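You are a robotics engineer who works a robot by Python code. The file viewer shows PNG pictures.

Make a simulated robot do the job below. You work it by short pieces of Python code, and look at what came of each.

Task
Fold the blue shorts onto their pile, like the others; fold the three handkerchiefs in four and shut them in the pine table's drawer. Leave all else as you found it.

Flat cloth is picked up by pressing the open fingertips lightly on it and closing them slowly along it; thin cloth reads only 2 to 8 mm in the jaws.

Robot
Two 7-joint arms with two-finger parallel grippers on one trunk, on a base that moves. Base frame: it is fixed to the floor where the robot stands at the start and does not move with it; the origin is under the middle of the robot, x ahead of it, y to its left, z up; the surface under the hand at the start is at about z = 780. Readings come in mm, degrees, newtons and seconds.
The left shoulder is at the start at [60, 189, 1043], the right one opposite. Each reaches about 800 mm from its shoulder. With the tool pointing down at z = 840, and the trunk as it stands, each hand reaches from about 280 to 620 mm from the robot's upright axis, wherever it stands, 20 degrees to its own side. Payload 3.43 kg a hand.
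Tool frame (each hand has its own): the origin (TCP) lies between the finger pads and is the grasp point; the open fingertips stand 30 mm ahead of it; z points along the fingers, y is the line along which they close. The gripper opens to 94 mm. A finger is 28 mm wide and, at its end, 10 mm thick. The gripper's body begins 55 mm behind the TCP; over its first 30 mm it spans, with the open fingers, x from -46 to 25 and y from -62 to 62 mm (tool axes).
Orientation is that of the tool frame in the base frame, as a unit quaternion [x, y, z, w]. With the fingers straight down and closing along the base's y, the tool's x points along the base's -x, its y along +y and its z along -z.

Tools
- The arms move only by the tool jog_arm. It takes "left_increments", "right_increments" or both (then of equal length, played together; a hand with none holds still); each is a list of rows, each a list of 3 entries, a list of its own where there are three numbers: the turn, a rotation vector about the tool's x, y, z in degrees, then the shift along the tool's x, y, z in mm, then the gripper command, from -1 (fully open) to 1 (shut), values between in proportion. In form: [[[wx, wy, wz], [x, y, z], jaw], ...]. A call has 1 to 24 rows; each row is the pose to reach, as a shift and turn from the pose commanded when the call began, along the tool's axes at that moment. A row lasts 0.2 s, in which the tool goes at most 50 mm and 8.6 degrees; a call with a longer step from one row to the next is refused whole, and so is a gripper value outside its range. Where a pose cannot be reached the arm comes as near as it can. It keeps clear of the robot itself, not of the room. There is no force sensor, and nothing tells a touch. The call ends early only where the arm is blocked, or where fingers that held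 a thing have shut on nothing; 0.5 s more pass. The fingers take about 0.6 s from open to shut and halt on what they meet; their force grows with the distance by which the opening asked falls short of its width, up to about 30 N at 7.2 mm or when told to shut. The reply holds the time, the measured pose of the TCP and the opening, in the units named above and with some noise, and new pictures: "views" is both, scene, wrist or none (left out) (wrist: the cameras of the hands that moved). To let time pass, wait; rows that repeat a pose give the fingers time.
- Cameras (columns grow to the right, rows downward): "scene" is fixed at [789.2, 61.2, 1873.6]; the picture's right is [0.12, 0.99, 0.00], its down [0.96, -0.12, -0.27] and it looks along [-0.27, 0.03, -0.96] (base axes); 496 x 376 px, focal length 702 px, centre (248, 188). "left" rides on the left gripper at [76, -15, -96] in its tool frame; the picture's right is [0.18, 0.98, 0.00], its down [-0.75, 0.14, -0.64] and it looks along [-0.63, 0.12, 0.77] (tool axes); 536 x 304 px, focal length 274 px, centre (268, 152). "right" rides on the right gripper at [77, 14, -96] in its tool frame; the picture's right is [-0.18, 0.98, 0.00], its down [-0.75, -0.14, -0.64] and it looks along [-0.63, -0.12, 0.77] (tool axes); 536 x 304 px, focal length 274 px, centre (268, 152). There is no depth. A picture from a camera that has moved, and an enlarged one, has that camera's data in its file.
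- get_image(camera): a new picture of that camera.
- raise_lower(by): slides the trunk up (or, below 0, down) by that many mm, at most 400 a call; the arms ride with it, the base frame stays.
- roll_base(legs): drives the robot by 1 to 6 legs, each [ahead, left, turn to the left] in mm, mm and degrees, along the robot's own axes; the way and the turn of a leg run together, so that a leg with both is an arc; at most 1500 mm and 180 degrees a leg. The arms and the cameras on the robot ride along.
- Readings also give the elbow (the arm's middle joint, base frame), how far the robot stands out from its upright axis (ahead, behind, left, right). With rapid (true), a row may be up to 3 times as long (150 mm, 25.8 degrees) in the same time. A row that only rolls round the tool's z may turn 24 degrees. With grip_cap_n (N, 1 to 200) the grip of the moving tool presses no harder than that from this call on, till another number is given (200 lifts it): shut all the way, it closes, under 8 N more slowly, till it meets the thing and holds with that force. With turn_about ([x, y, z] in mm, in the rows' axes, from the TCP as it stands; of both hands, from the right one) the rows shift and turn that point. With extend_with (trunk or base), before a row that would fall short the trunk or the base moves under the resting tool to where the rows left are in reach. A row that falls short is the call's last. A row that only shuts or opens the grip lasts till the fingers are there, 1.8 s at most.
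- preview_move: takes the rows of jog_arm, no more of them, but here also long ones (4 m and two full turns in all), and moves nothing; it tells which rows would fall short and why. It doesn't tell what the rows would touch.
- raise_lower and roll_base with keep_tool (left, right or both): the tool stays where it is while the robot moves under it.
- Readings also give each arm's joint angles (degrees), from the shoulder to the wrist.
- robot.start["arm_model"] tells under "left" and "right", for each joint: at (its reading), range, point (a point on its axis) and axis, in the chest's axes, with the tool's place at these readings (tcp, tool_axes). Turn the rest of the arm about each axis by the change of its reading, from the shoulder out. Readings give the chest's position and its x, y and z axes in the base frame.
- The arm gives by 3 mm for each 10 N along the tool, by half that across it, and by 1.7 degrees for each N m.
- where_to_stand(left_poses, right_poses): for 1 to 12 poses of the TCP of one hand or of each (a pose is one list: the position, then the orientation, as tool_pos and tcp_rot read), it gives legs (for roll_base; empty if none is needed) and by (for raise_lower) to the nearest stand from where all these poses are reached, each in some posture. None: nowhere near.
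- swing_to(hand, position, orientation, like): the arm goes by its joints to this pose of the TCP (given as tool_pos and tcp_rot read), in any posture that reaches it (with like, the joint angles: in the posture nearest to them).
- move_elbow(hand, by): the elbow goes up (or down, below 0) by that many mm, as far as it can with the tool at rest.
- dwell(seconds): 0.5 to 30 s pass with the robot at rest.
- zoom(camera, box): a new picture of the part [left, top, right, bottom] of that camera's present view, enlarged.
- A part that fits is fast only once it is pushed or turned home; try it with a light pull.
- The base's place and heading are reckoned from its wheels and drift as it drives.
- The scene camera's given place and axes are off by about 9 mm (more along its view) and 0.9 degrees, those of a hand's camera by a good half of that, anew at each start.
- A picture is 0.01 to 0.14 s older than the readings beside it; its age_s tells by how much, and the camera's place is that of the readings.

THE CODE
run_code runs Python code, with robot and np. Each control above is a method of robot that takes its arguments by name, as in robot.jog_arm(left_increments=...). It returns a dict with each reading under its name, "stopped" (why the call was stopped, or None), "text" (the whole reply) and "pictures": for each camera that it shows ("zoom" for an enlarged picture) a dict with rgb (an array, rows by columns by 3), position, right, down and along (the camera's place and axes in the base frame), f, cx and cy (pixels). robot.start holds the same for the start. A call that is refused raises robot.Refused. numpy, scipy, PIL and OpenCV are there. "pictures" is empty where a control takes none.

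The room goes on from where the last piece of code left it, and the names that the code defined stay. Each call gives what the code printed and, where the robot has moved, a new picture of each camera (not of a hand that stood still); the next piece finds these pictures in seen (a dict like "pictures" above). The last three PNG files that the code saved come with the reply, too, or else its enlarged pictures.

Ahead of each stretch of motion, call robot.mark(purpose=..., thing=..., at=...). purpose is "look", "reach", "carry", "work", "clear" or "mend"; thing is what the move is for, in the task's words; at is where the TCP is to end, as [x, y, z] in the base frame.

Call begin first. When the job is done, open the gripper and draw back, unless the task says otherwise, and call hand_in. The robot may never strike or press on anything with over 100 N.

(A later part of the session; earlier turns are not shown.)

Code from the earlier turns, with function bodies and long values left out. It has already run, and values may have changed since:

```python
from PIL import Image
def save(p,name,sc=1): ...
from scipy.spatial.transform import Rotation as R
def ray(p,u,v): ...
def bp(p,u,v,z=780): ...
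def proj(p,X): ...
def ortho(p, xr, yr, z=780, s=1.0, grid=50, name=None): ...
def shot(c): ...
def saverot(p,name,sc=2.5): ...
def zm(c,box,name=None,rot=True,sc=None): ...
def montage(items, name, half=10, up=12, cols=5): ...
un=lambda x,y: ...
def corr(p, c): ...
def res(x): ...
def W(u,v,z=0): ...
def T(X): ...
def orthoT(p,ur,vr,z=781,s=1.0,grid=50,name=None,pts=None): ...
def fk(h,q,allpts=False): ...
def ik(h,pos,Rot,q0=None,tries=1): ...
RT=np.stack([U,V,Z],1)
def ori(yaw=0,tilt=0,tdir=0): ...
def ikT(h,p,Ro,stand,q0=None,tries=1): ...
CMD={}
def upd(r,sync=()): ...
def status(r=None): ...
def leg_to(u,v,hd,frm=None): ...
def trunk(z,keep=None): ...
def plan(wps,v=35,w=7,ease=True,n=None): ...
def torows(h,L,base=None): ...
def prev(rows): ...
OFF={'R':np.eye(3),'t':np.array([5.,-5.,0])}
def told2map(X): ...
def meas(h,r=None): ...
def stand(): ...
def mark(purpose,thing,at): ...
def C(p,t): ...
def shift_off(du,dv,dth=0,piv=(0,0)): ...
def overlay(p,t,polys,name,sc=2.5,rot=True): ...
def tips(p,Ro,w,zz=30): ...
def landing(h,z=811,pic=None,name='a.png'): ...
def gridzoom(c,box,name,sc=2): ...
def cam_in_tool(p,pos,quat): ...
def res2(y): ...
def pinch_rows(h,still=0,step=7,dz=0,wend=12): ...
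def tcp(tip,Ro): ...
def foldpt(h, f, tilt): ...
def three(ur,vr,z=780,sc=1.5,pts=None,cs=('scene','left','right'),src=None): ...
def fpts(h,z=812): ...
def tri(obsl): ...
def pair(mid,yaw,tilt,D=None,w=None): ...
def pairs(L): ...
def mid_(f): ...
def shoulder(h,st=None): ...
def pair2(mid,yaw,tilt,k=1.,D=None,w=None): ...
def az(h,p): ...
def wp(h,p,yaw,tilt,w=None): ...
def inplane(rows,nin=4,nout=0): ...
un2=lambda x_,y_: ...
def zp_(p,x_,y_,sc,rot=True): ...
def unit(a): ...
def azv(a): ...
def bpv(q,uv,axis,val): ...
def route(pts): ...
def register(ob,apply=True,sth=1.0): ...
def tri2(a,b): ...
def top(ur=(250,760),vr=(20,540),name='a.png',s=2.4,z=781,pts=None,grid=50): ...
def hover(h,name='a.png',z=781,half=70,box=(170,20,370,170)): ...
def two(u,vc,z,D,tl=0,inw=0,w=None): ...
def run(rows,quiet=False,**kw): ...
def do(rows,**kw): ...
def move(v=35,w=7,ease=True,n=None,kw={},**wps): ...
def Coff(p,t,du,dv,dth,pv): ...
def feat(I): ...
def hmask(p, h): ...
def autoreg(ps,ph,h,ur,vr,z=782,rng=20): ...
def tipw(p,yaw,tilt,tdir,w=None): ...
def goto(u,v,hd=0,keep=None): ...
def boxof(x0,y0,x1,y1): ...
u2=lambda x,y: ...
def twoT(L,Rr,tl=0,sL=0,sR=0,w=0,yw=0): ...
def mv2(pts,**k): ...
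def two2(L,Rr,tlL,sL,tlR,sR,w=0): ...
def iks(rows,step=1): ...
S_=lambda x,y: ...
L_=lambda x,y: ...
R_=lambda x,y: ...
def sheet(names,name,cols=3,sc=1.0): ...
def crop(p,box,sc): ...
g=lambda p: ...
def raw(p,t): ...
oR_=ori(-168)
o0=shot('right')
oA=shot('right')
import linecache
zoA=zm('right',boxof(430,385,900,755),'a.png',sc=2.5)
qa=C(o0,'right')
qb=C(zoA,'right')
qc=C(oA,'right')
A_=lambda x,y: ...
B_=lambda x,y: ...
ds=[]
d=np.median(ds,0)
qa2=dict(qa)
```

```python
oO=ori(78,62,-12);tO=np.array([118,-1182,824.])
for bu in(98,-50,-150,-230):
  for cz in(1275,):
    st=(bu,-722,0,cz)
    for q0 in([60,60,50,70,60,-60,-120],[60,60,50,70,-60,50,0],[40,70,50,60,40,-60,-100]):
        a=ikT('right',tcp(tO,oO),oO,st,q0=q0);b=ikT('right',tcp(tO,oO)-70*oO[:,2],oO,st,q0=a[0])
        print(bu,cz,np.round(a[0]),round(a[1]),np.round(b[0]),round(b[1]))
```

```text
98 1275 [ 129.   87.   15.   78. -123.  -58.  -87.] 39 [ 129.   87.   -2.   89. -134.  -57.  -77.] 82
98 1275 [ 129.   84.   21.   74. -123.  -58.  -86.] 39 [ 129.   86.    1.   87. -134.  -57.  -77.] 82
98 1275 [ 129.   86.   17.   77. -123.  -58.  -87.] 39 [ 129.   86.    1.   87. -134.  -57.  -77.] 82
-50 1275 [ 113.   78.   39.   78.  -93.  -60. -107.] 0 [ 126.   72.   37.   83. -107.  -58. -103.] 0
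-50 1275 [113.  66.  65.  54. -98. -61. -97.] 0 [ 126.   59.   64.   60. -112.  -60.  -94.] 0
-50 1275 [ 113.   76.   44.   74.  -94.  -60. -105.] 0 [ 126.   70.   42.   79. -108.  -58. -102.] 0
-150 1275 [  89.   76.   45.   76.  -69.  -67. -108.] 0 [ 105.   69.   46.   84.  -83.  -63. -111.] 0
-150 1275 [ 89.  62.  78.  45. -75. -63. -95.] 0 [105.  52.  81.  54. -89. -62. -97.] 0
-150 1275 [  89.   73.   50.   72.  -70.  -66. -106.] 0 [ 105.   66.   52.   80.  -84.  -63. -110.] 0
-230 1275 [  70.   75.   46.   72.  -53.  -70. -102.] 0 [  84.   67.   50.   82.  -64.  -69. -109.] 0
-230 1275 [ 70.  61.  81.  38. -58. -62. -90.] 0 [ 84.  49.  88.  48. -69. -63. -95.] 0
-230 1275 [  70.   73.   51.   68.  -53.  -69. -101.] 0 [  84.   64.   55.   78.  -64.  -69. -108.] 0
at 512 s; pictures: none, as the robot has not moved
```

```python
from scipy.spatial.transform import Rotation
mark('reach','orange handkerchief',tcp(tO,oO))
goto(-215,-722,0)
```

```text
t 514.0 stand [-222.7 -722.8   -0.5 1275.1]
left [  98.1 -537.9  998.1] err [0. 0. 0.] rot err 0.0 w 31.1 q [ -0.4  16.3  45.9 113.7   2.4   4.2  -0.6]
right [ -119.9 -1193.4   982.7] err [0. 0. 0.] rot err 0.0 w 58.5 q [ 81.8  19.8  48.3 104.2   0.3   7.8  66.3]
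at 514 s; pictures: scene, right, left
```

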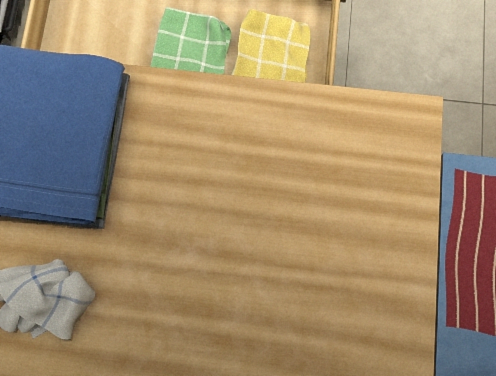

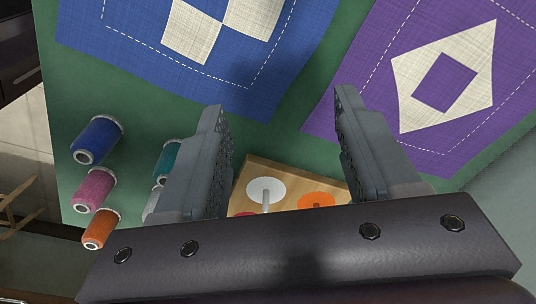

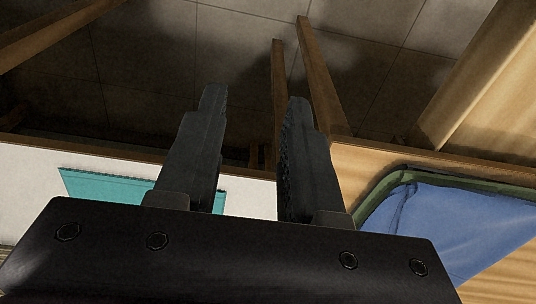

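```python
def swing(h,p,Ro,like=None):
    pos=RT@(OFF['R'].T@(np.array(p,float)-OFF['t']));qq=R.from_matrix(RT@OFF['R'].T@Ro).as_quat()
    kw={'like':[float(x) for x in like]} if like is not None else {}
    r=robot.swing_to(hand=h,position=[float(x) for x in pos],orientation=[float(x) for x in qq],**kw);upd(r,(h,));print(r['stopped']);status(r);return r
zO=oO[:,2];p1=tcp(tO,oO)-95*zO+[0,0,55]
q,e=ikT('right',p1,oO,stand(),q0=[84,60,55,78,-64,-69,-108]);print(np.round(q),e,p1)
swing('right',p1,oO,q)
move(v=20,right=[(tcp(tO,oO)-62*zO,oO,24)])
oB_=shot('right');saverot(oB_,'a.png',2.5)
```

```text
[  91.   49.   58.   92.  -70.  -67. -110.] 0.0007356905642084553 [   10.  -1159.1   937.7]
None
t 517.0 stand [-222.7 -722.8   -0.5 1272. ]
left [  95.6 -537.7  999. ] err [-2.6  0.2  0.9] rot err 0.1 w 31.1 q [ -0.4  18.4  41.6 116.7   3.2   3.4  -1.4]
right [   10.2 -1159.7   937.3] err [0. 0. 0.] rot err 0.0 w 58.5 q [  91.1   46.4   60.    90.7  -71.4  -66.1 -108.5]
6 rows: every row is in reach
t 519.4 stand [-222.7 -722.8   -0.5 1272. ]
left [  95.9 -537.9  998.9] err [-2.2  0.   0.8] rot err 0.1 w 31.1 q [ -0.4  18.4  41.6 116.7   3.1   3.4  -1.4]
right [   38.8 -1165.1   867.2] err [0.3 0.  0. ] rot err 0.5 w 23.3 q [  83.6   62.7   58.5   75.2  -64.5  -68.4 -106.7]
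at 519 s; pictures: scene, right, a.png
```

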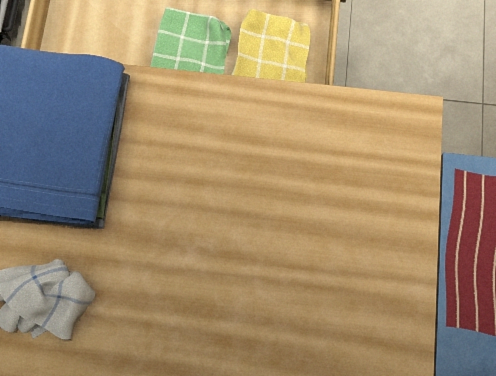

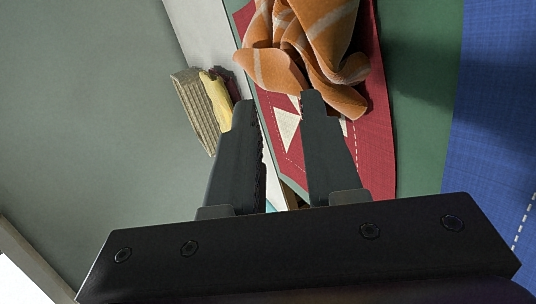

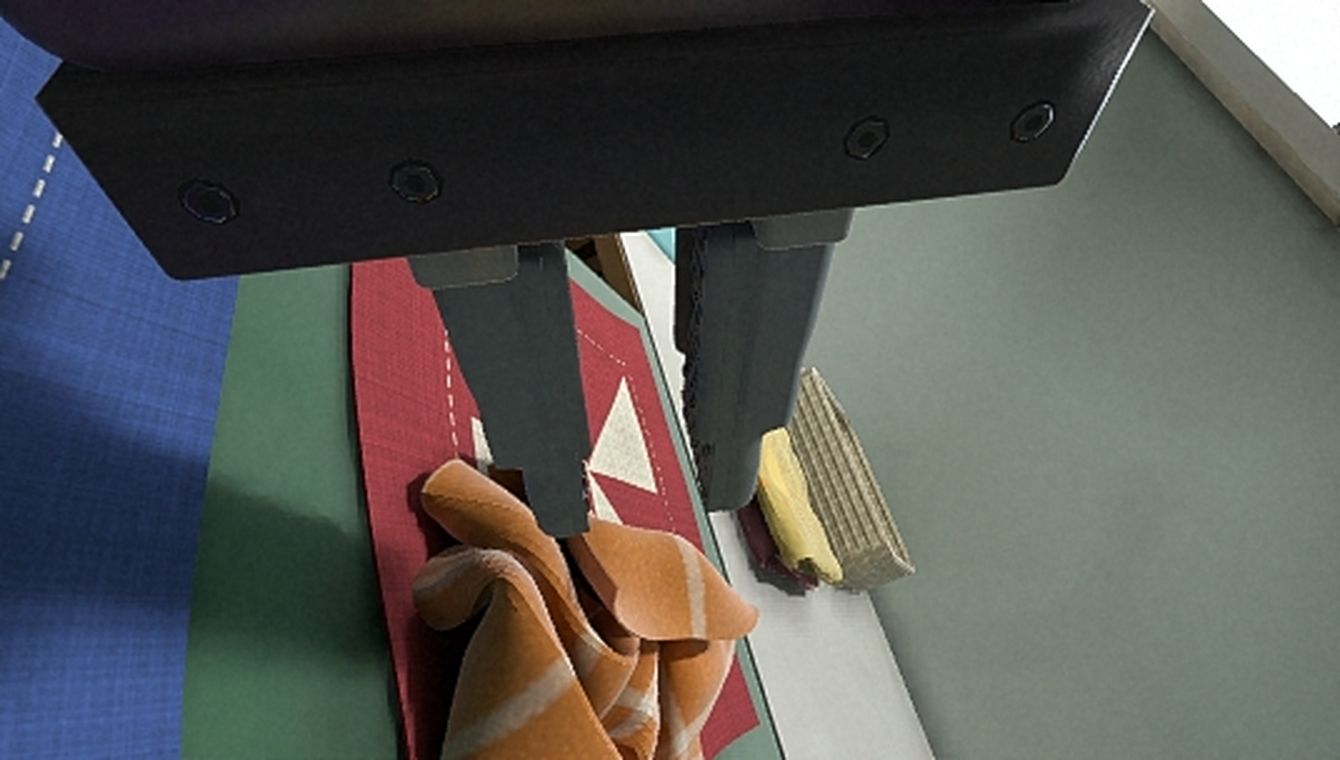

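```python
zoC=zm('right',boxof(400,440,800,740),'a.png',sc=2.5)
im=Image.open('a.png').rotate(90,expand=True);im.save('b.png')
qd=C(oB_,'right');ds=[]
for a,b in [((590,472),(845,738)),((626,376),None),((640,328),None)]:
    print(T(bp(qd,*un(*a),782)))
```

```text
[  184.4 -1115.2   782. ]
[  257.3 -1038.8   782. ]
[ 306.6 -982.3  782. ]
at 519 s; pictures: a.png, b.png
```

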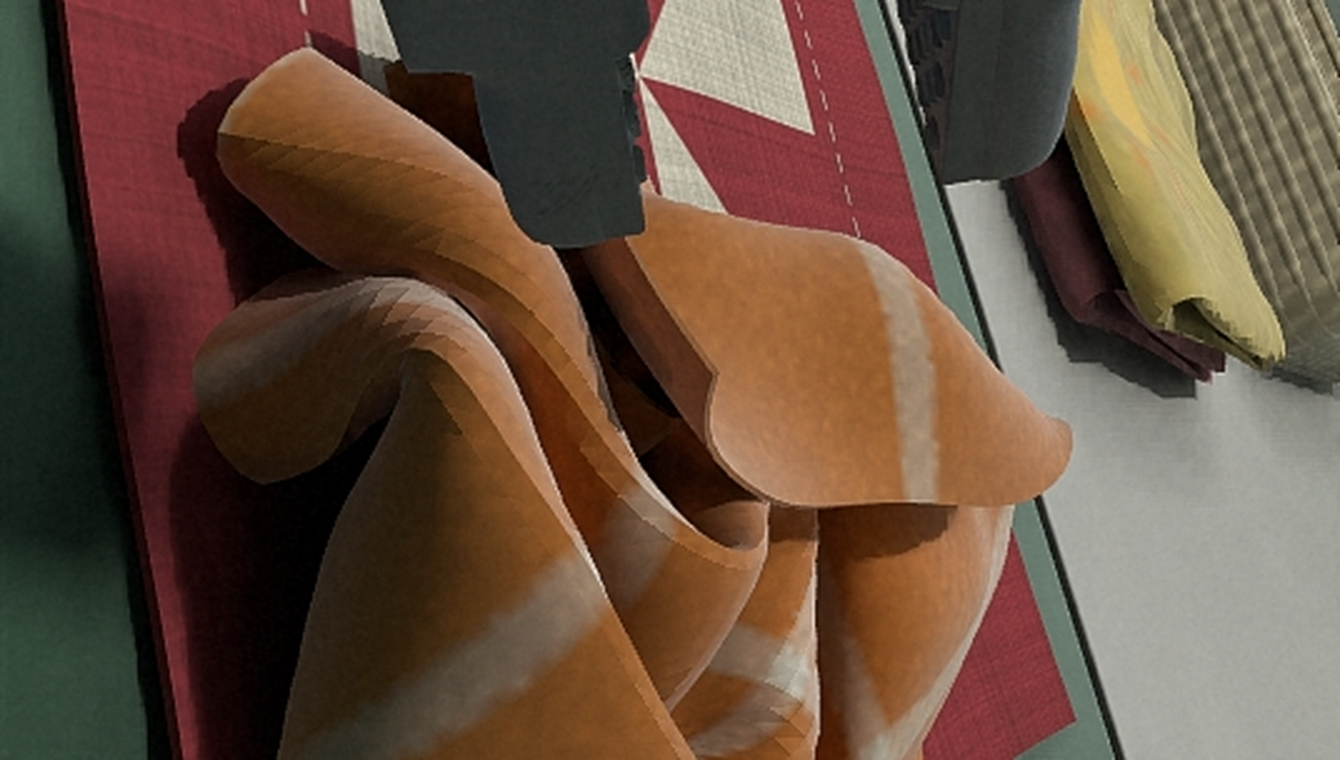

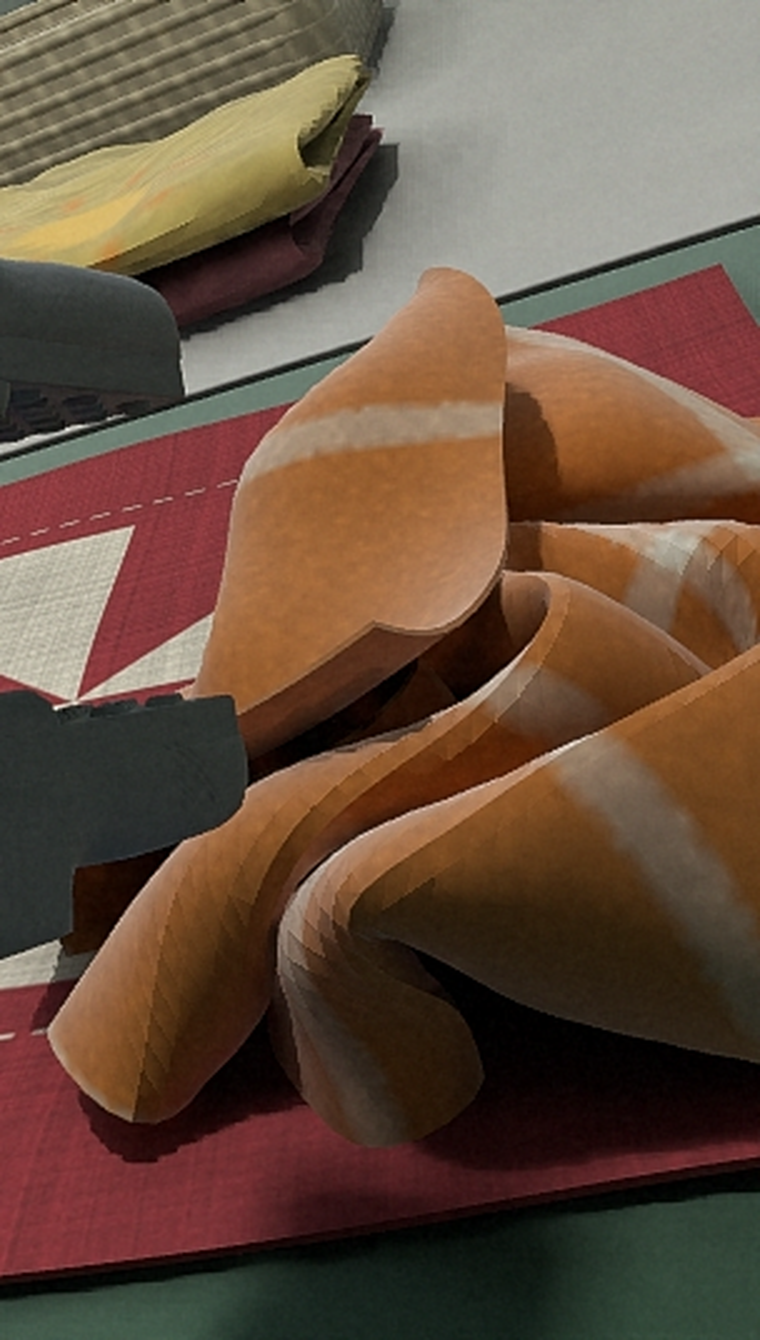

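```python
qe=C(zoC,'right');E_=lambda x,y:zp_(zoC,x,y,2.5)
for sh in[(0,0),(-5.4,0.8)]:
  qb2=dict(qb);qb2['position']=np.array(qb['position'])+W(sh[0],sh[1],0)
  for nm,a,b in [('O1',(716,374),(845,92)),('line3 hem',(920,503),(703,295)),('peak',(800,675),(657,260)),('rim line',(575,555),(512,110)),('inner',(640,490),(800,115)),('quilt',(640,78),(1040,722))]:
    print(sh,nm,tri([(qe,E_(*a)),(qb2,B_(*b))]))
```

```text
(0, 0) O1 (array([   92.4, -1187.8,   828.1]), [array([-1.3, -4.4]), array([-2. , -0.2])])
(0, 0) line3 hem (array([  147.7, -1200.1,   824.2]), [array([-2.2, -5.2]), array([-3.2, -0.8])])
(0, 0) peak (array([  136. , -1214.9,   808.3]), [array([-2.3, -5.3]), array([-2.8, -0.8])])
(0, 0) rim line (array([  108. , -1228.4,   810.4]), [array([ -65.1, -119.6]), array([-56.6, -10.7])])
(0, 0) inner (array([   93.8, -1196.2,   816.3]), [array([-2.2, -7. ]), array([-3.1, -0.5])])
(0, 0) quilt (array([  188. , -1114.3,   779.4]), [array([-0.6, -3.3]), array([-3.1, -0.1])])
(-5.4, 0.8) O1 (array([   88.5, -1187.7,   830. ]), [array([-0.2, -0.7]), array([-0.3, -0. ])])
(-5.4, 0.8) line3 hem (array([  143.2, -1199.8,   825.8]), [array([-1.2, -2.8]), array([-1.7, -0.4])])
(-5.4, 0.8) peak (array([  131.6, -1214.4,   810.3]), [array([-1.3, -3. ]), array([-1.6, -0.5])])
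(-5.4, 0.8) rim line (array([  104. , -1227.9,   812.5]), [array([ -64.4, -118.1]), array([-55.1, -10.4])])
(-5.4, 0.8) inner (array([   90. , -1196. ,   818.4]), [array([-1.1, -3.5]), array([-1.5, -0.3])])
(-5.4, 0.8) quilt (array([  183.6, -1114.9,   781.7]), [array([-0.1, -0.7]), array([-0.6, -0. ])])
at 519 s; pictures: none, as the robot has not moved
```

```python
oO2=oO@R.from_rotvec([0,0,np.radians(-13)]).as_matrix()
move(v=[14,10],right=[(tcp((76,-1177,831),oO2),oO2,24),(tcp((113,-1184,829),oO2),oO2,24)])
z1_=zm('right',(170,20,370,170),'a.png',sc=2)
Image.open('a.png').rotate(90,expand=True).save('a.png')
```

```text
8 rows: every row is in reach
t 521.2 stand [-222.7 -722.8   -0.5 1272. ]
left [  96.1 -537.9  998.8] err [-2.   0.1  0.7] rot err 0.0 w 31.1 q [ -0.4  18.4  41.6 116.8   3.1   3.4  -1.3]
right [   87.6 -1178.6   843.5] err [ 0.5 -0.1  0.4] rot err 0.3 w 23.3 q [  72.4   68.    57.    66.   -56.2  -68.1 -113.4]
at 521 s; pictures: scene, right, a.png
```

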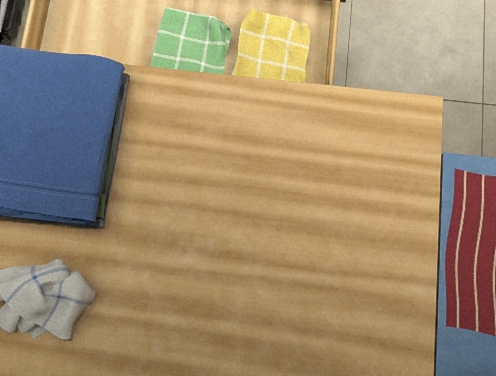

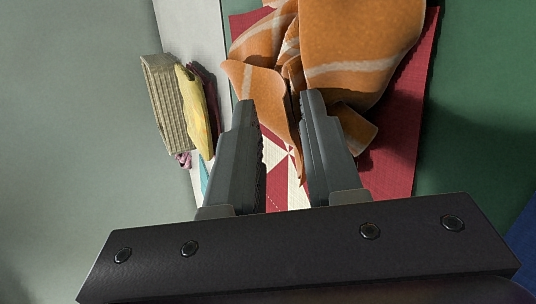

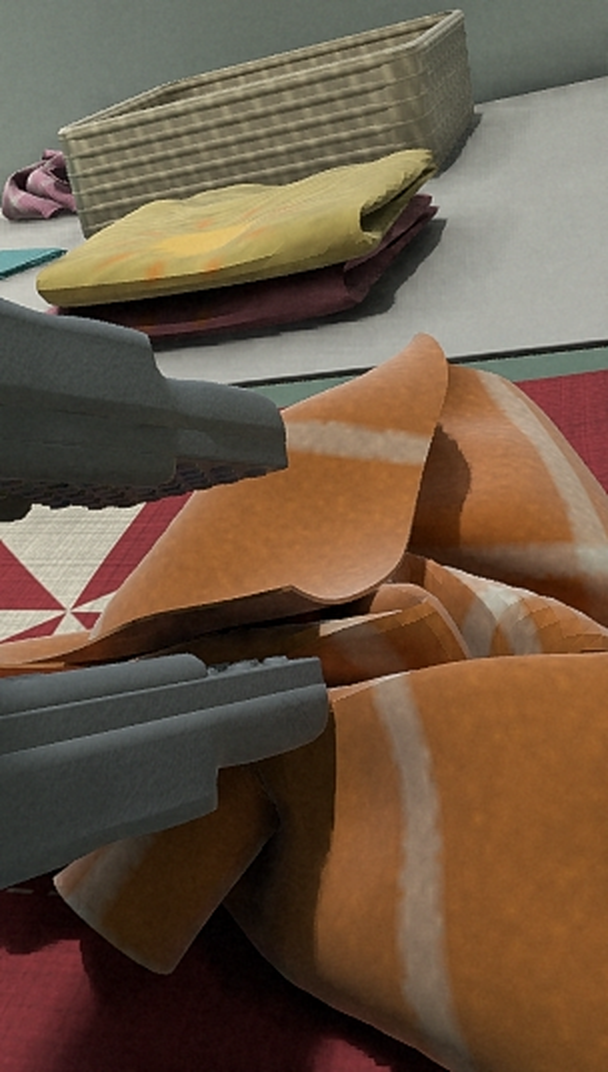

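```python
import linecache, time
pR=shot('right');saverot(pR,'a.png')
zR=zm('right',(170,20,370,150),'b.png',sc=2)
pL=shot('left');saverot(pL,'c.png')
status()
print(oO2)
ks=[k for k in linecache.cache if k.startswith('code')]
print(ks[-5:])
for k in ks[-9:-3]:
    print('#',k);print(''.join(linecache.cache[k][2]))
```

```text
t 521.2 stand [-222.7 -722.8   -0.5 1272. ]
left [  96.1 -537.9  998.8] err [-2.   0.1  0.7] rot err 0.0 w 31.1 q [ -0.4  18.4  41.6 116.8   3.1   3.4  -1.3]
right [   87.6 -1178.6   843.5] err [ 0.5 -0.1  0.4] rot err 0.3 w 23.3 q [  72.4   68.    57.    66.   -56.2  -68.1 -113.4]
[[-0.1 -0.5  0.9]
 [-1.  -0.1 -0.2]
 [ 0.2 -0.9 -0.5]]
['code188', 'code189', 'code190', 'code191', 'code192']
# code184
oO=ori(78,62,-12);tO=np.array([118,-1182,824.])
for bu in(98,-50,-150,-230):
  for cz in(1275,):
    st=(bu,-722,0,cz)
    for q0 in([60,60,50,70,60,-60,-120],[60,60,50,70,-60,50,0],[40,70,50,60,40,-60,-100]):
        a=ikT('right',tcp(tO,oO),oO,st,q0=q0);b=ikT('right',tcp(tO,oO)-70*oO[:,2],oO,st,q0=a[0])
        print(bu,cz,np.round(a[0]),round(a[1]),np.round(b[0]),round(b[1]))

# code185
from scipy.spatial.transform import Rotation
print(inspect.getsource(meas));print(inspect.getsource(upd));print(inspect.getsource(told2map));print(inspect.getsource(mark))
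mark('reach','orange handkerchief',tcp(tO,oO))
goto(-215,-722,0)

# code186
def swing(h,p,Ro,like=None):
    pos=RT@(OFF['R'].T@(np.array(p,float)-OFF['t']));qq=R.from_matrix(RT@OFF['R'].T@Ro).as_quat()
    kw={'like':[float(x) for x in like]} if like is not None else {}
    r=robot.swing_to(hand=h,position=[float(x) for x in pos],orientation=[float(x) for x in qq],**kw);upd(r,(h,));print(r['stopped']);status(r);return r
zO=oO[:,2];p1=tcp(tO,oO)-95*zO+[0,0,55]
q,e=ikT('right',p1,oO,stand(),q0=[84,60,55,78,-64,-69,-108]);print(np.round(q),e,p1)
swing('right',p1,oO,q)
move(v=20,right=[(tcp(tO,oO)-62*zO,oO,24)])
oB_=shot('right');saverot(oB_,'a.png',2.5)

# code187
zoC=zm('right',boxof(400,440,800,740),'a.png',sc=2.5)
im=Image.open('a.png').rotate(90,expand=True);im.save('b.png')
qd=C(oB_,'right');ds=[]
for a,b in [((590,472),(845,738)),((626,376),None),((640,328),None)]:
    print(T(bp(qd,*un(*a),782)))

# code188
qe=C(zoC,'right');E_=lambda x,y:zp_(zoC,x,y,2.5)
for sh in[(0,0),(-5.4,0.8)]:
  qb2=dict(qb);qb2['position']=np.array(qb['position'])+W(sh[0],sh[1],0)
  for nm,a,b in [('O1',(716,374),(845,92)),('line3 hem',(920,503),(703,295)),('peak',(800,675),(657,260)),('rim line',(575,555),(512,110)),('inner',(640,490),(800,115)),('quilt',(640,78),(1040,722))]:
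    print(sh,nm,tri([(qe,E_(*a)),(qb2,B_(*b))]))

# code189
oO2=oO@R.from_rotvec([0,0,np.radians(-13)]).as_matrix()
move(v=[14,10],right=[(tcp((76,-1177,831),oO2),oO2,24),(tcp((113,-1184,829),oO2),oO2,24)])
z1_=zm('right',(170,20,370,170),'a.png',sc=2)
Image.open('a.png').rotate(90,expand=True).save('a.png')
at 521 s; pictures: a.png, b.png, c.png
```

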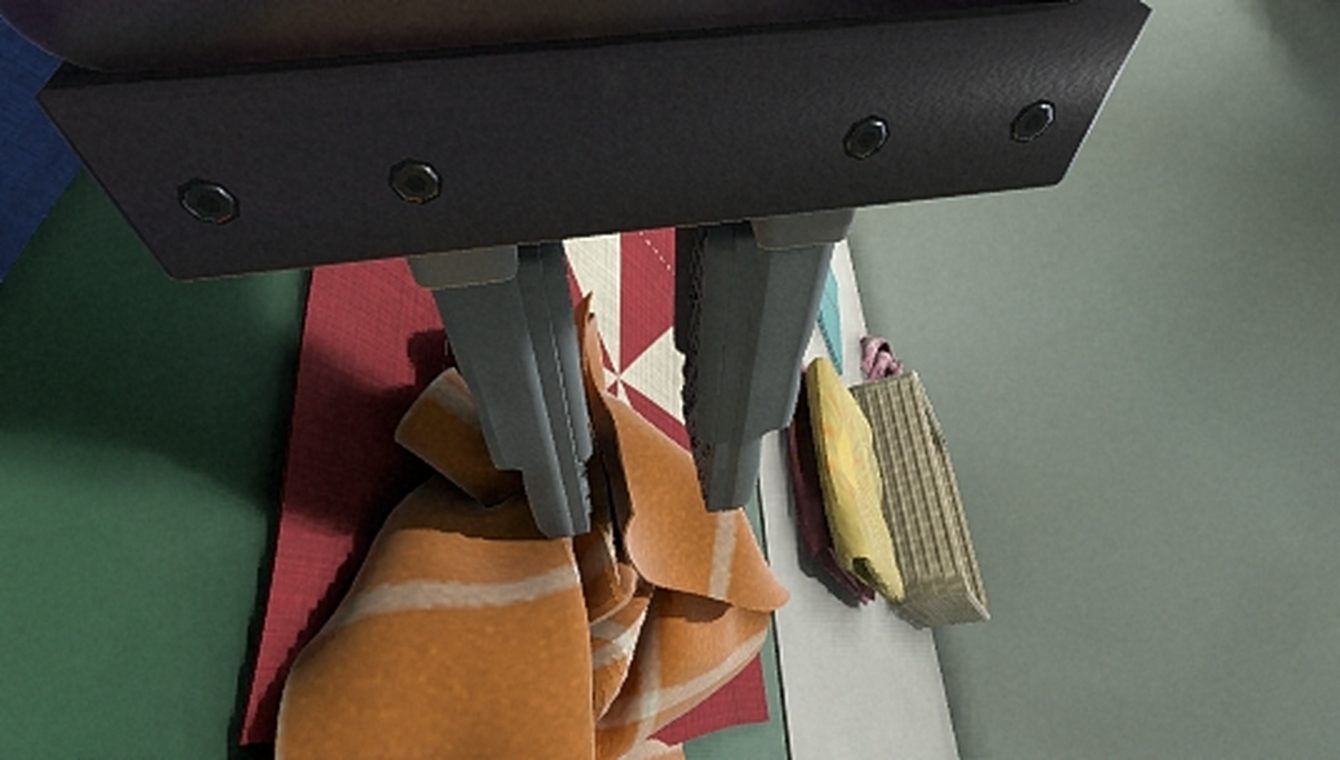

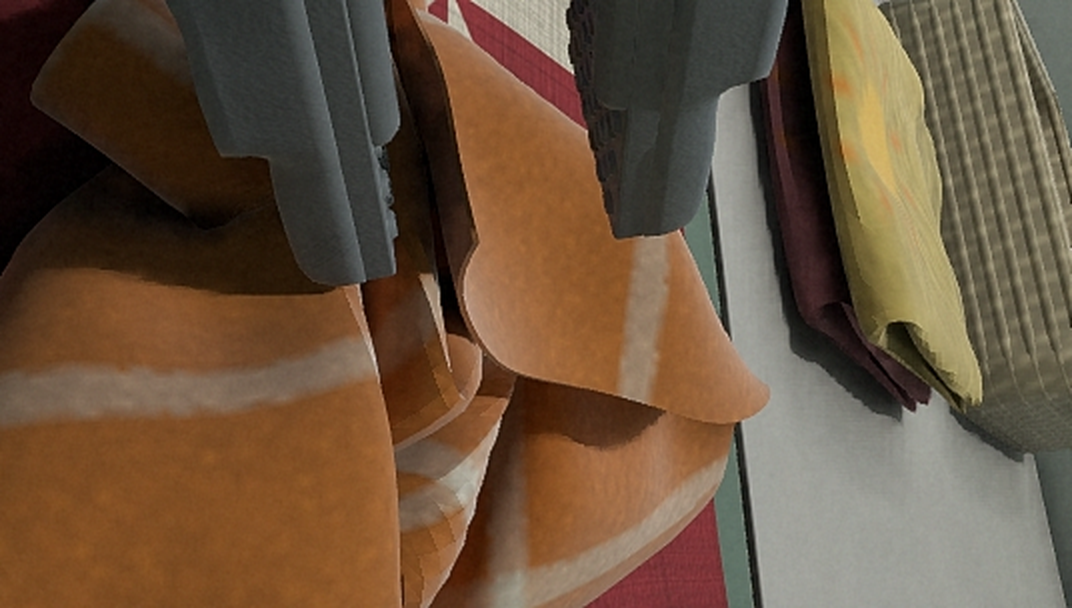

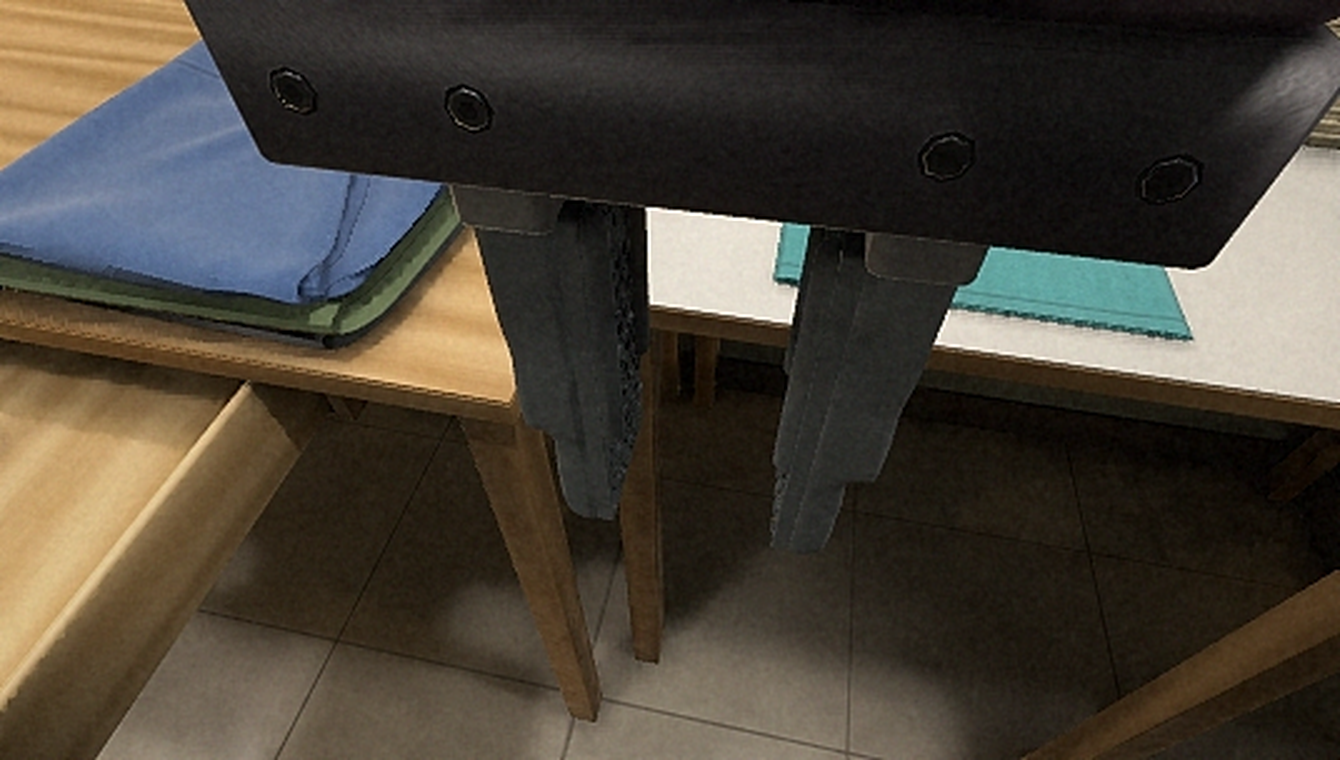

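```python
saverot(oB_,'a.png',2.5)
im=Image.fromarray(np.asarray(zoC['rgb']).astype('uint8')).rotate(180);im.resize((int(im.width*2),int(im.height*2)),Image.LANCZOS).save('b.png')
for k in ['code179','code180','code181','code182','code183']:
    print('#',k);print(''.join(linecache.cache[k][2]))
im=Image.fromarray(np.asarray(qb['rgb']).astype('uint8')).rotate(180);im.resize((int(im.width*2),int(im.height*2)),Image.LANCZOS).save('c.png')
```

```text
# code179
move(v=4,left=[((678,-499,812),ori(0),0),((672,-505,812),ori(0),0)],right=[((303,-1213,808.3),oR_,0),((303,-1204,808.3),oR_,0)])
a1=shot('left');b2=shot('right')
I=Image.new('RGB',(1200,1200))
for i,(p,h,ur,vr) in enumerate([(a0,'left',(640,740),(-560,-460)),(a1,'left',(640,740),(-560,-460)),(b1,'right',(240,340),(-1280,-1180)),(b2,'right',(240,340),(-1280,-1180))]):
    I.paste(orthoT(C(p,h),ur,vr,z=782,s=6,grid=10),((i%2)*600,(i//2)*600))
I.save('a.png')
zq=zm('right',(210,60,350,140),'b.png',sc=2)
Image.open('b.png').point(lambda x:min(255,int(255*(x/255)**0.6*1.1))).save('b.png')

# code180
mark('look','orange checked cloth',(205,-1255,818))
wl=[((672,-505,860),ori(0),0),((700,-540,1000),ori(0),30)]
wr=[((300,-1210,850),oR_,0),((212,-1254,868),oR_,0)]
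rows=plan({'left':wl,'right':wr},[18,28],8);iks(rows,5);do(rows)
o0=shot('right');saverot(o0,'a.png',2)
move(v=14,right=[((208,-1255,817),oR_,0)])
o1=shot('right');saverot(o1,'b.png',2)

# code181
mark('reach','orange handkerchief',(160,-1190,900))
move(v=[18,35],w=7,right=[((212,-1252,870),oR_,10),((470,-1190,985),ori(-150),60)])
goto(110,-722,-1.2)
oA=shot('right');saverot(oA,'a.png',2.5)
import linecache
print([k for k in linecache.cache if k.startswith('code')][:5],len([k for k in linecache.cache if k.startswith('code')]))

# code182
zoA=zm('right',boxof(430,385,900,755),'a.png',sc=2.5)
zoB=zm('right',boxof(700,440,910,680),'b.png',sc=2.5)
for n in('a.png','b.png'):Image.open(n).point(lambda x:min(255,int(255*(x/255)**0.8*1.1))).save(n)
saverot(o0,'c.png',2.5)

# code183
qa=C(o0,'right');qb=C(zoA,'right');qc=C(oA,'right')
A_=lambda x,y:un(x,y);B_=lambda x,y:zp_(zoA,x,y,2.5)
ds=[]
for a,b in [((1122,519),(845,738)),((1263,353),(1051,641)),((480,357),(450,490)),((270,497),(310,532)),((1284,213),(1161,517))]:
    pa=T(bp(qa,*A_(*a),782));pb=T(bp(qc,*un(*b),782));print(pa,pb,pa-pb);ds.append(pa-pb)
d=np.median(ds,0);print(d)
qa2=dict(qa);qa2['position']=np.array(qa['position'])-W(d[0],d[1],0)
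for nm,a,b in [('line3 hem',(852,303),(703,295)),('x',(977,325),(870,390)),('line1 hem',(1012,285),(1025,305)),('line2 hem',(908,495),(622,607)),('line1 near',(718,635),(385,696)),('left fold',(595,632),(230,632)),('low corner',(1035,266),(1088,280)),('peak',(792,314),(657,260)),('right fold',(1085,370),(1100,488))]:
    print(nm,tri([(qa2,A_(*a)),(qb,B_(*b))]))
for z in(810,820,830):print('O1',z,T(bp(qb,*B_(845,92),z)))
at 521 s; pictures: a.png, b.png, c.png
```

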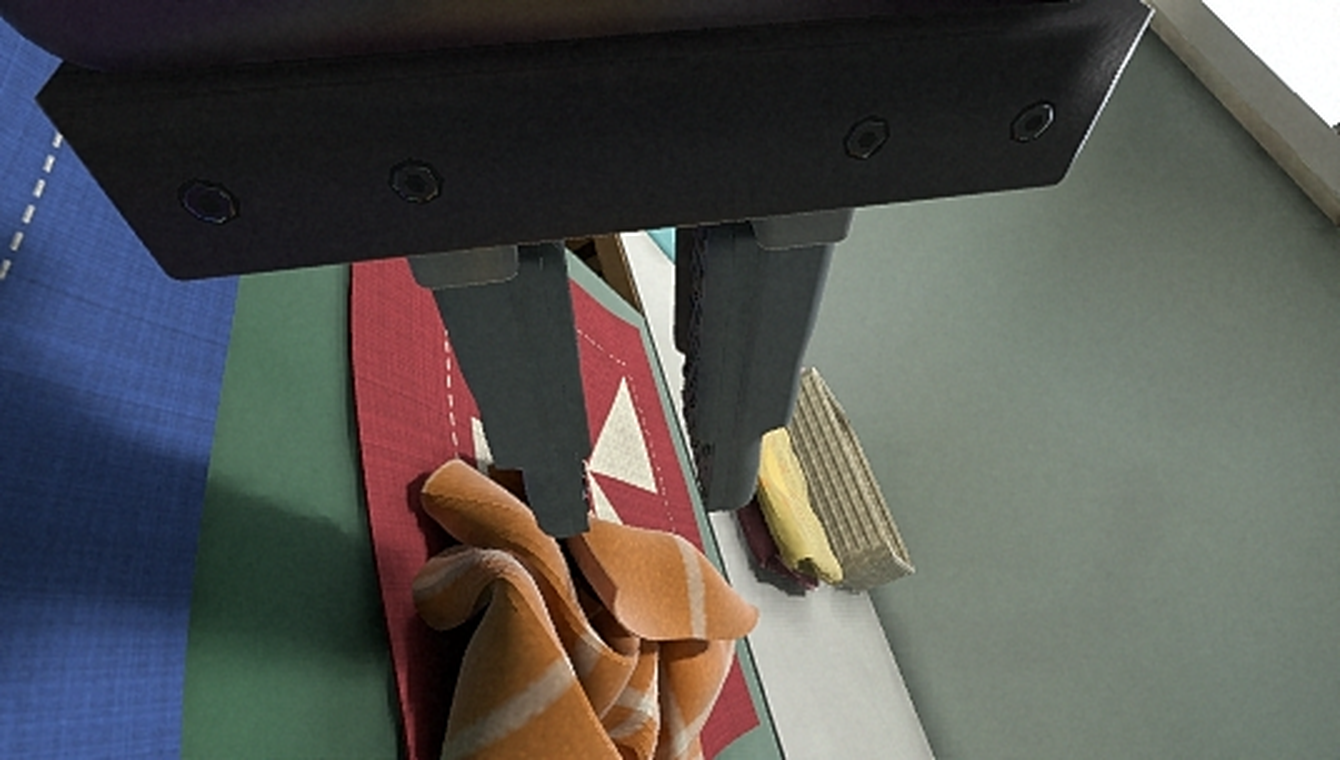

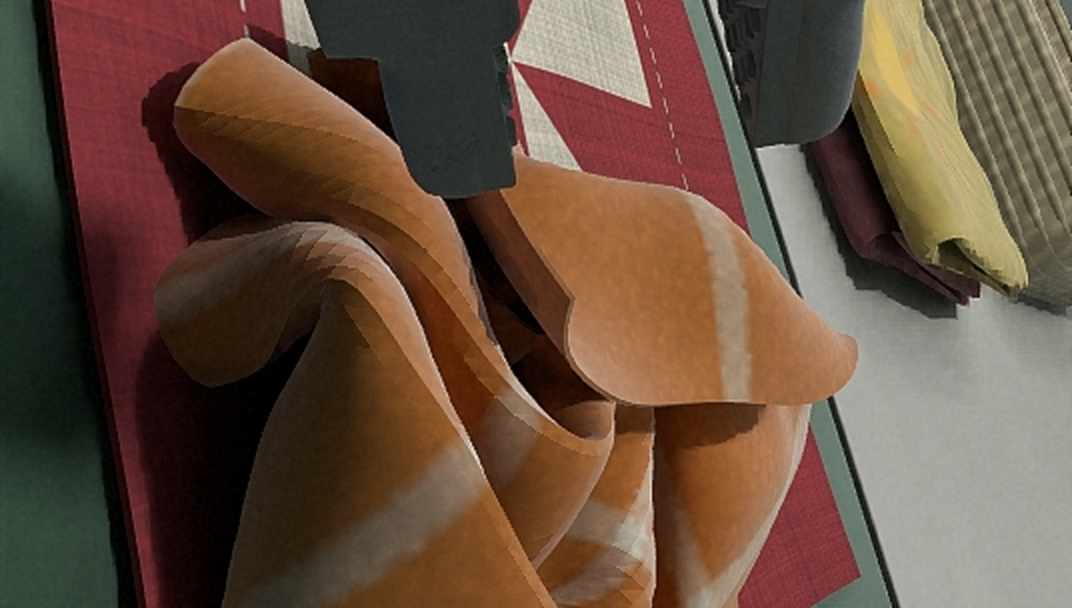

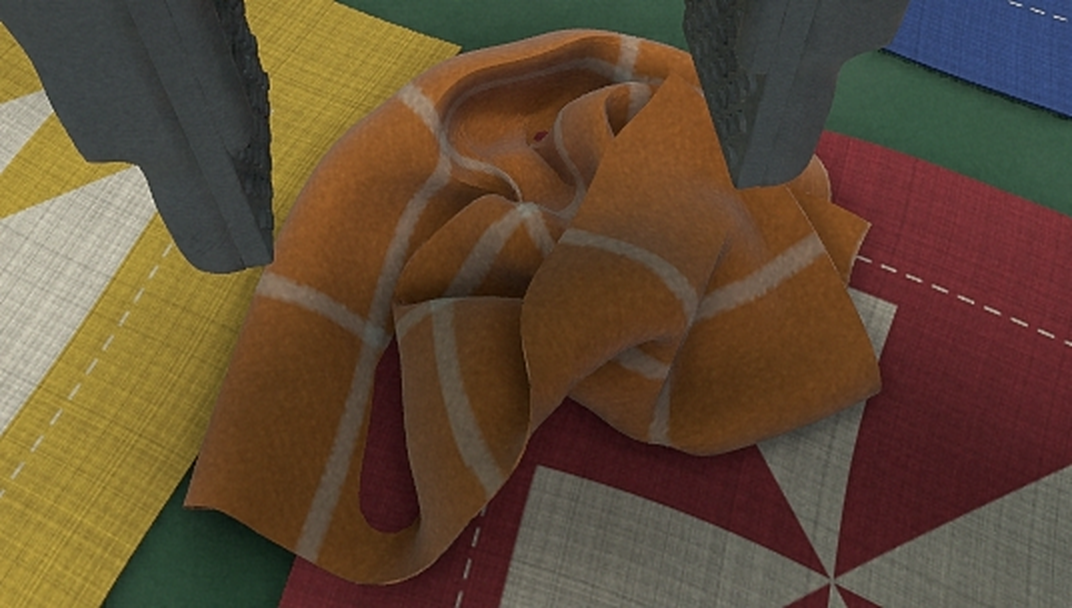

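```python
q1=C(zR,'right');q0=C(zoC,'right')
p,Ro=meas('right')
def toolray(q,uv,h='right',xs=(14,0,-14,-28)):
    p,Ro=meas(h);o,d=ray(q,*uv);o=Ro.T@(T(o)-p);d=Ro.T@T(d)
    return np.array([o+d*(x-o[0])/d[0] for x in xs])
for nm,a,b in [('O1',(476,243),(571,298)),('line3 hem',(637,392),(736,402)),('peak',(770,400),(856,350)),('edge mid',(415,10),None)]:
    print(nm,toolray(q1,zp_(zR,*a,2)).round(1).tolist())
    if b:
        X,r=tri([(q1,zp_(zR,*a,2)),(q0,zp_(zoC,*b,2))]);print('  ',X,r,Ro.T@(X-p))
for nm,a in [('tipL',(395,275)),('tipR',(618,238))]:print(nm,toolray(q1,zp_(zR,*a,2)).round(1).tolist())
```

```text
O1 [[14.0, 3.1, 22.7], [-0.0, 2.2, 49.2], [-14.0, 1.3, 75.8], [-28.0, 0.5, 102.4]]
   [  212.7 -1158.7   769. ] [array([ 2.2, -1.6]), array([-1.8,  1.9])] [-46.9   0.3 139.3]
line3 hem [[14.0, -17.4, 73.0], [0.0, -22.7, 110.4], [-14.0, -28.0, 147.8], [-28.0, -33.2, 185.2]]
   [  244.5 -1186.7   788.2] [array([ 3.7, -2.1]), array([-3. ,  2.8])] [-19.1 -28.4 163. ]
peak [[14.0, -38.2, 85.2], [0.0, -48.0, 125.2], [-14.0, -57.8, 165.3], [-28.0, -67.6, 205.3]]
   [  329.8 -1175.5   792. ] [array([-0.9,  0.5]), array([ 0.7, -0.7])] [-37.9 -74.9 233. ]
edge mid [[14.0, 6.4, -18.4], [0.0, 6.2, -0.6], [-14.0, 6.1, 17.1], [-28.0, 5.9, 34.8]]
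tipL [[14.0, 12.1, 27.1], [0.0, 13.2, 54.6], [-14.0, 14.3, 82.1], [-28.0, 15.4, 109.6]]
tipR [[14.0, -12.5, 26.6], [0.0, -16.8, 54.0], [-14.0, -21.0, 81.4], [-28.0, -25.2, 108.8]]
at 521 s; pictures: none, as the robot has not moved
```

```python
qb2=dict(qb)
for nm,a,b,c in [('O1',(716,374),(845,92),(476,243)),('line3 hem',(920,503),(703,295),(637,392)),('peak',(800,675),(657,260),None),('rim line',(575,555),(512,110),None),('inner',(640,490),(800,115),None)]:
    X,r=tri([(qe,E_(*a)),(qb2,B_(*b))])
    uv,_=proj(q1,W(*X));Hh,Ww=zR['rgb'].shape[:2]
    print(nm,X,r,'tool',Ro.T@(X-p),'would be at',np.round([(Ww-uv[0])*2,(Hh-uv[1])*2]))
pS=shot('scene');Image.fromarray(np.asarray(pS['rgb']).astype('uint8')).resize((992,752)).save('a.png')
zR2=zm('right',boxof(380,220,800,640),'b.png',sc=2.5)
```

```text
O1 [   92.4 -1187.8   828.1] [array([-1.3, -4.4]), array([-2. , -0.2])] tool [ 5.5 12.1 13.1] would be at [375. 139.]
line3 hem [  147.7 -1200.1   824.2] [array([-2.2, -5.2]), array([-3.2, -0.8])] tool [ 11.  -10.2  65. ] would be at [583. 357.]
peak [  136.  -1214.9   808.3] [array([-2.3, -5.3]), array([-2.8, -0.8])] tool [23.5 11.1 65. ] would be at [437. 477.]
rim line [  108.  -1228.4   810.4] [array([ -65.1, -119.6]), array([-56.6, -10.7])] tool [39.9 24.7 42.3] would be at [312. 586.]
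inner [   93.8 -1196.2   816.3] [array([-2.2, -7. ]), array([-3.1, -0.5])] tool [11.2 22.6 21.4] would be at [288. 242.]
at 521 s; pictures: a.png, b.png
```

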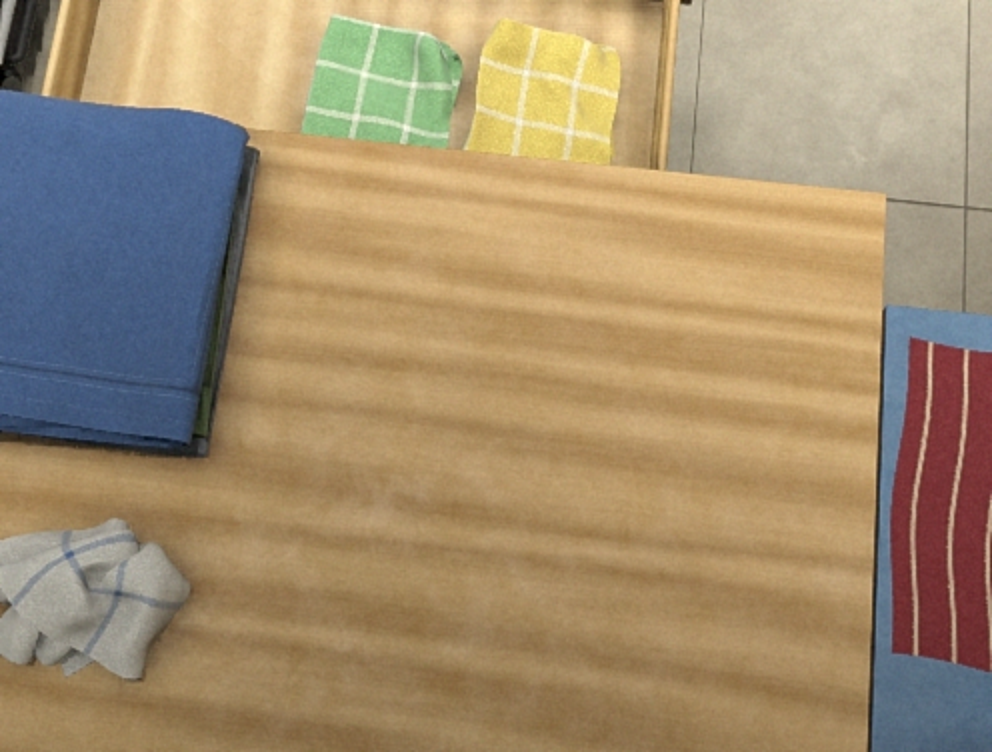

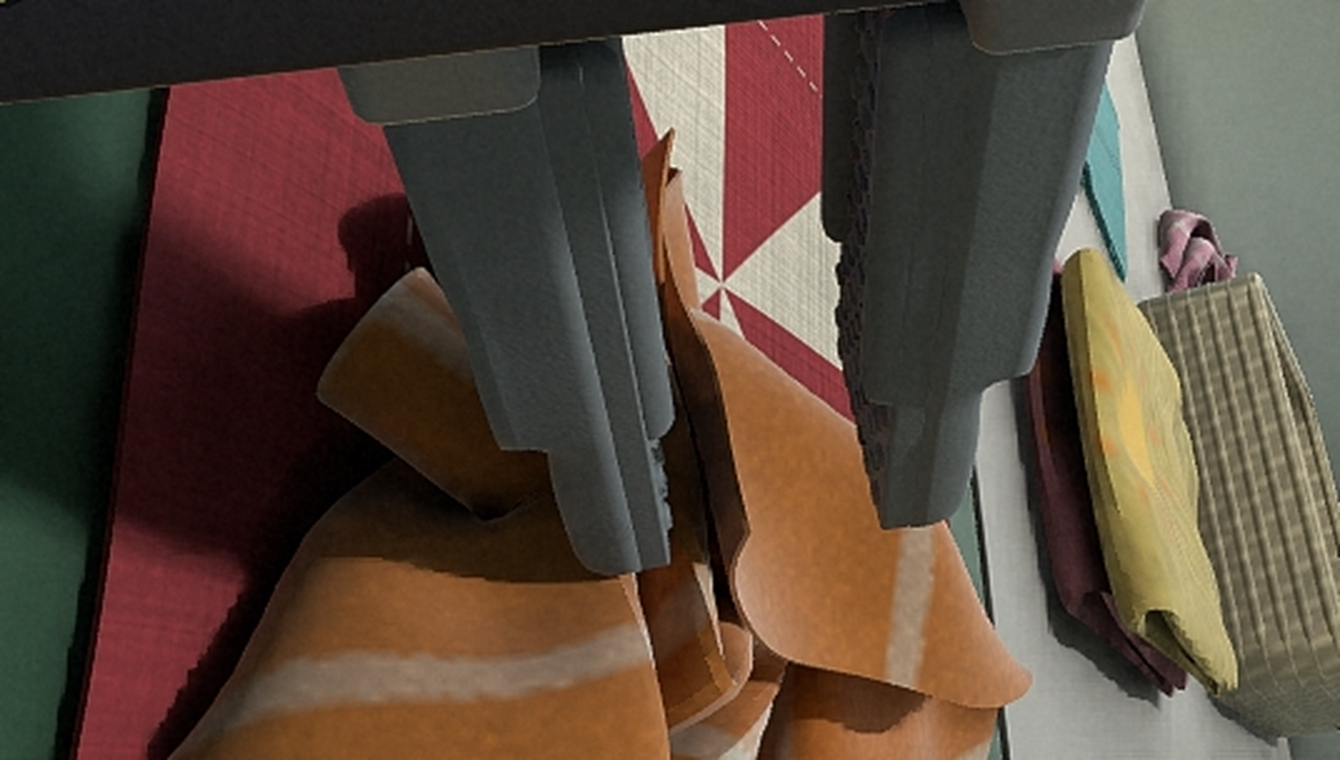

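```python
pc,Rc=CMD['right']
mark('reach','orange handkerchief',pc+Rc@np.array([0,-2,18.]))
move(v=9,right=[(pc+Rc@np.array([0,-2,18.]),Rc,24)])
zR3=zm('right',boxof(380,220,800,640),'a.png',sc=2.5)
q3=C(zR3,'right')
```

```text
4 rows: every row is in reach
t 522.5 stand [-222.7 -722.8   -0.5 1272. ]
left [  96.2 -538.   998.7] err [-1.9 -0.1  0.6] rot err 0.0 w 31.1 q [ -0.4  18.4  41.6 116.7   3.1   3.4  -1.3]
right [  103.9 -1181.3   837.1] err [0.3 0.3 0.7] rot err 0.3 w 23.3 q [  69.    70.    55.8   63.8  -53.4  -67.7 -111.7]
at 523 s; pictures: scene, right, a.png
```

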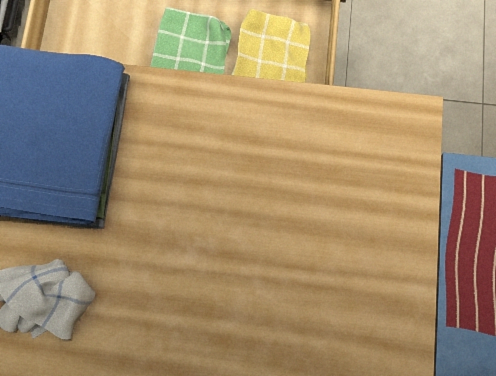

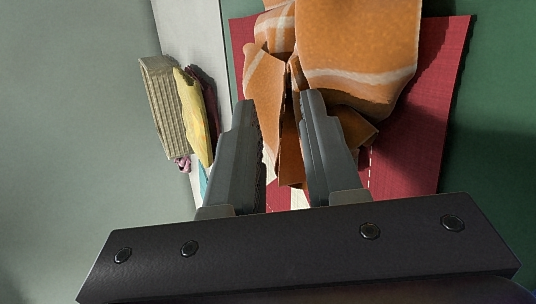

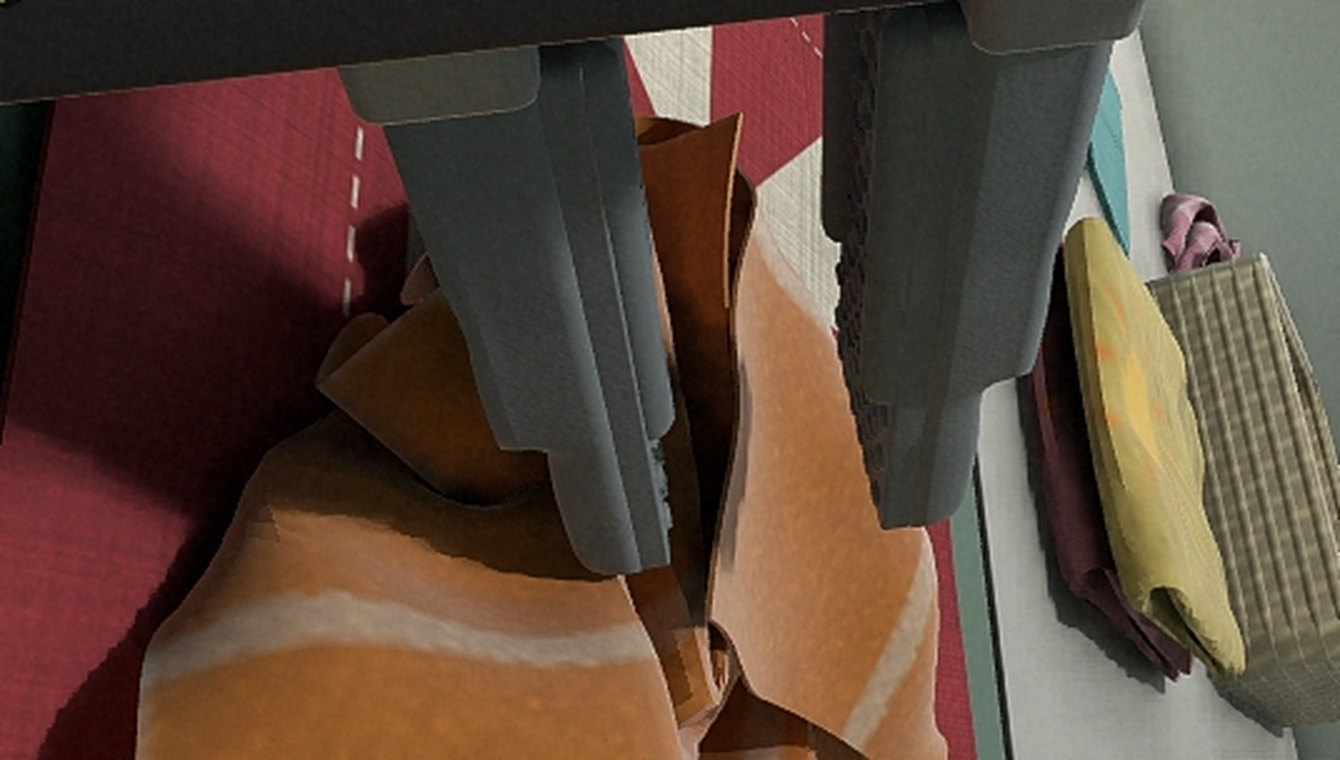

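```python
pF=shot('right')
pc,Rc=CMD['right']
p1=pc-50*Rc[:,2]+[0,0,8]
R2=ori(78,40,-25)
p2=np.array([120,-1195,935.])
rows=plan({'right':[(p1,Rc,24),(p2,R2,40)]},[16,22],7);iks(rows,3)
r=prev(rows)
```

```text
right [  70.   69.   56.   65.  -55.  -68. -113.] 0.0
right [  78.   63.   60.   71.  -60.  -68. -116.] 0.0
right [  66.   46.   60.   85.  -42.  -58. -112.] 0.0
right [  54.   36.   54.   91.  -28.  -41. -104.] 0.0
10 rows: every row is in reach
at 523 s; pictures: scene
```

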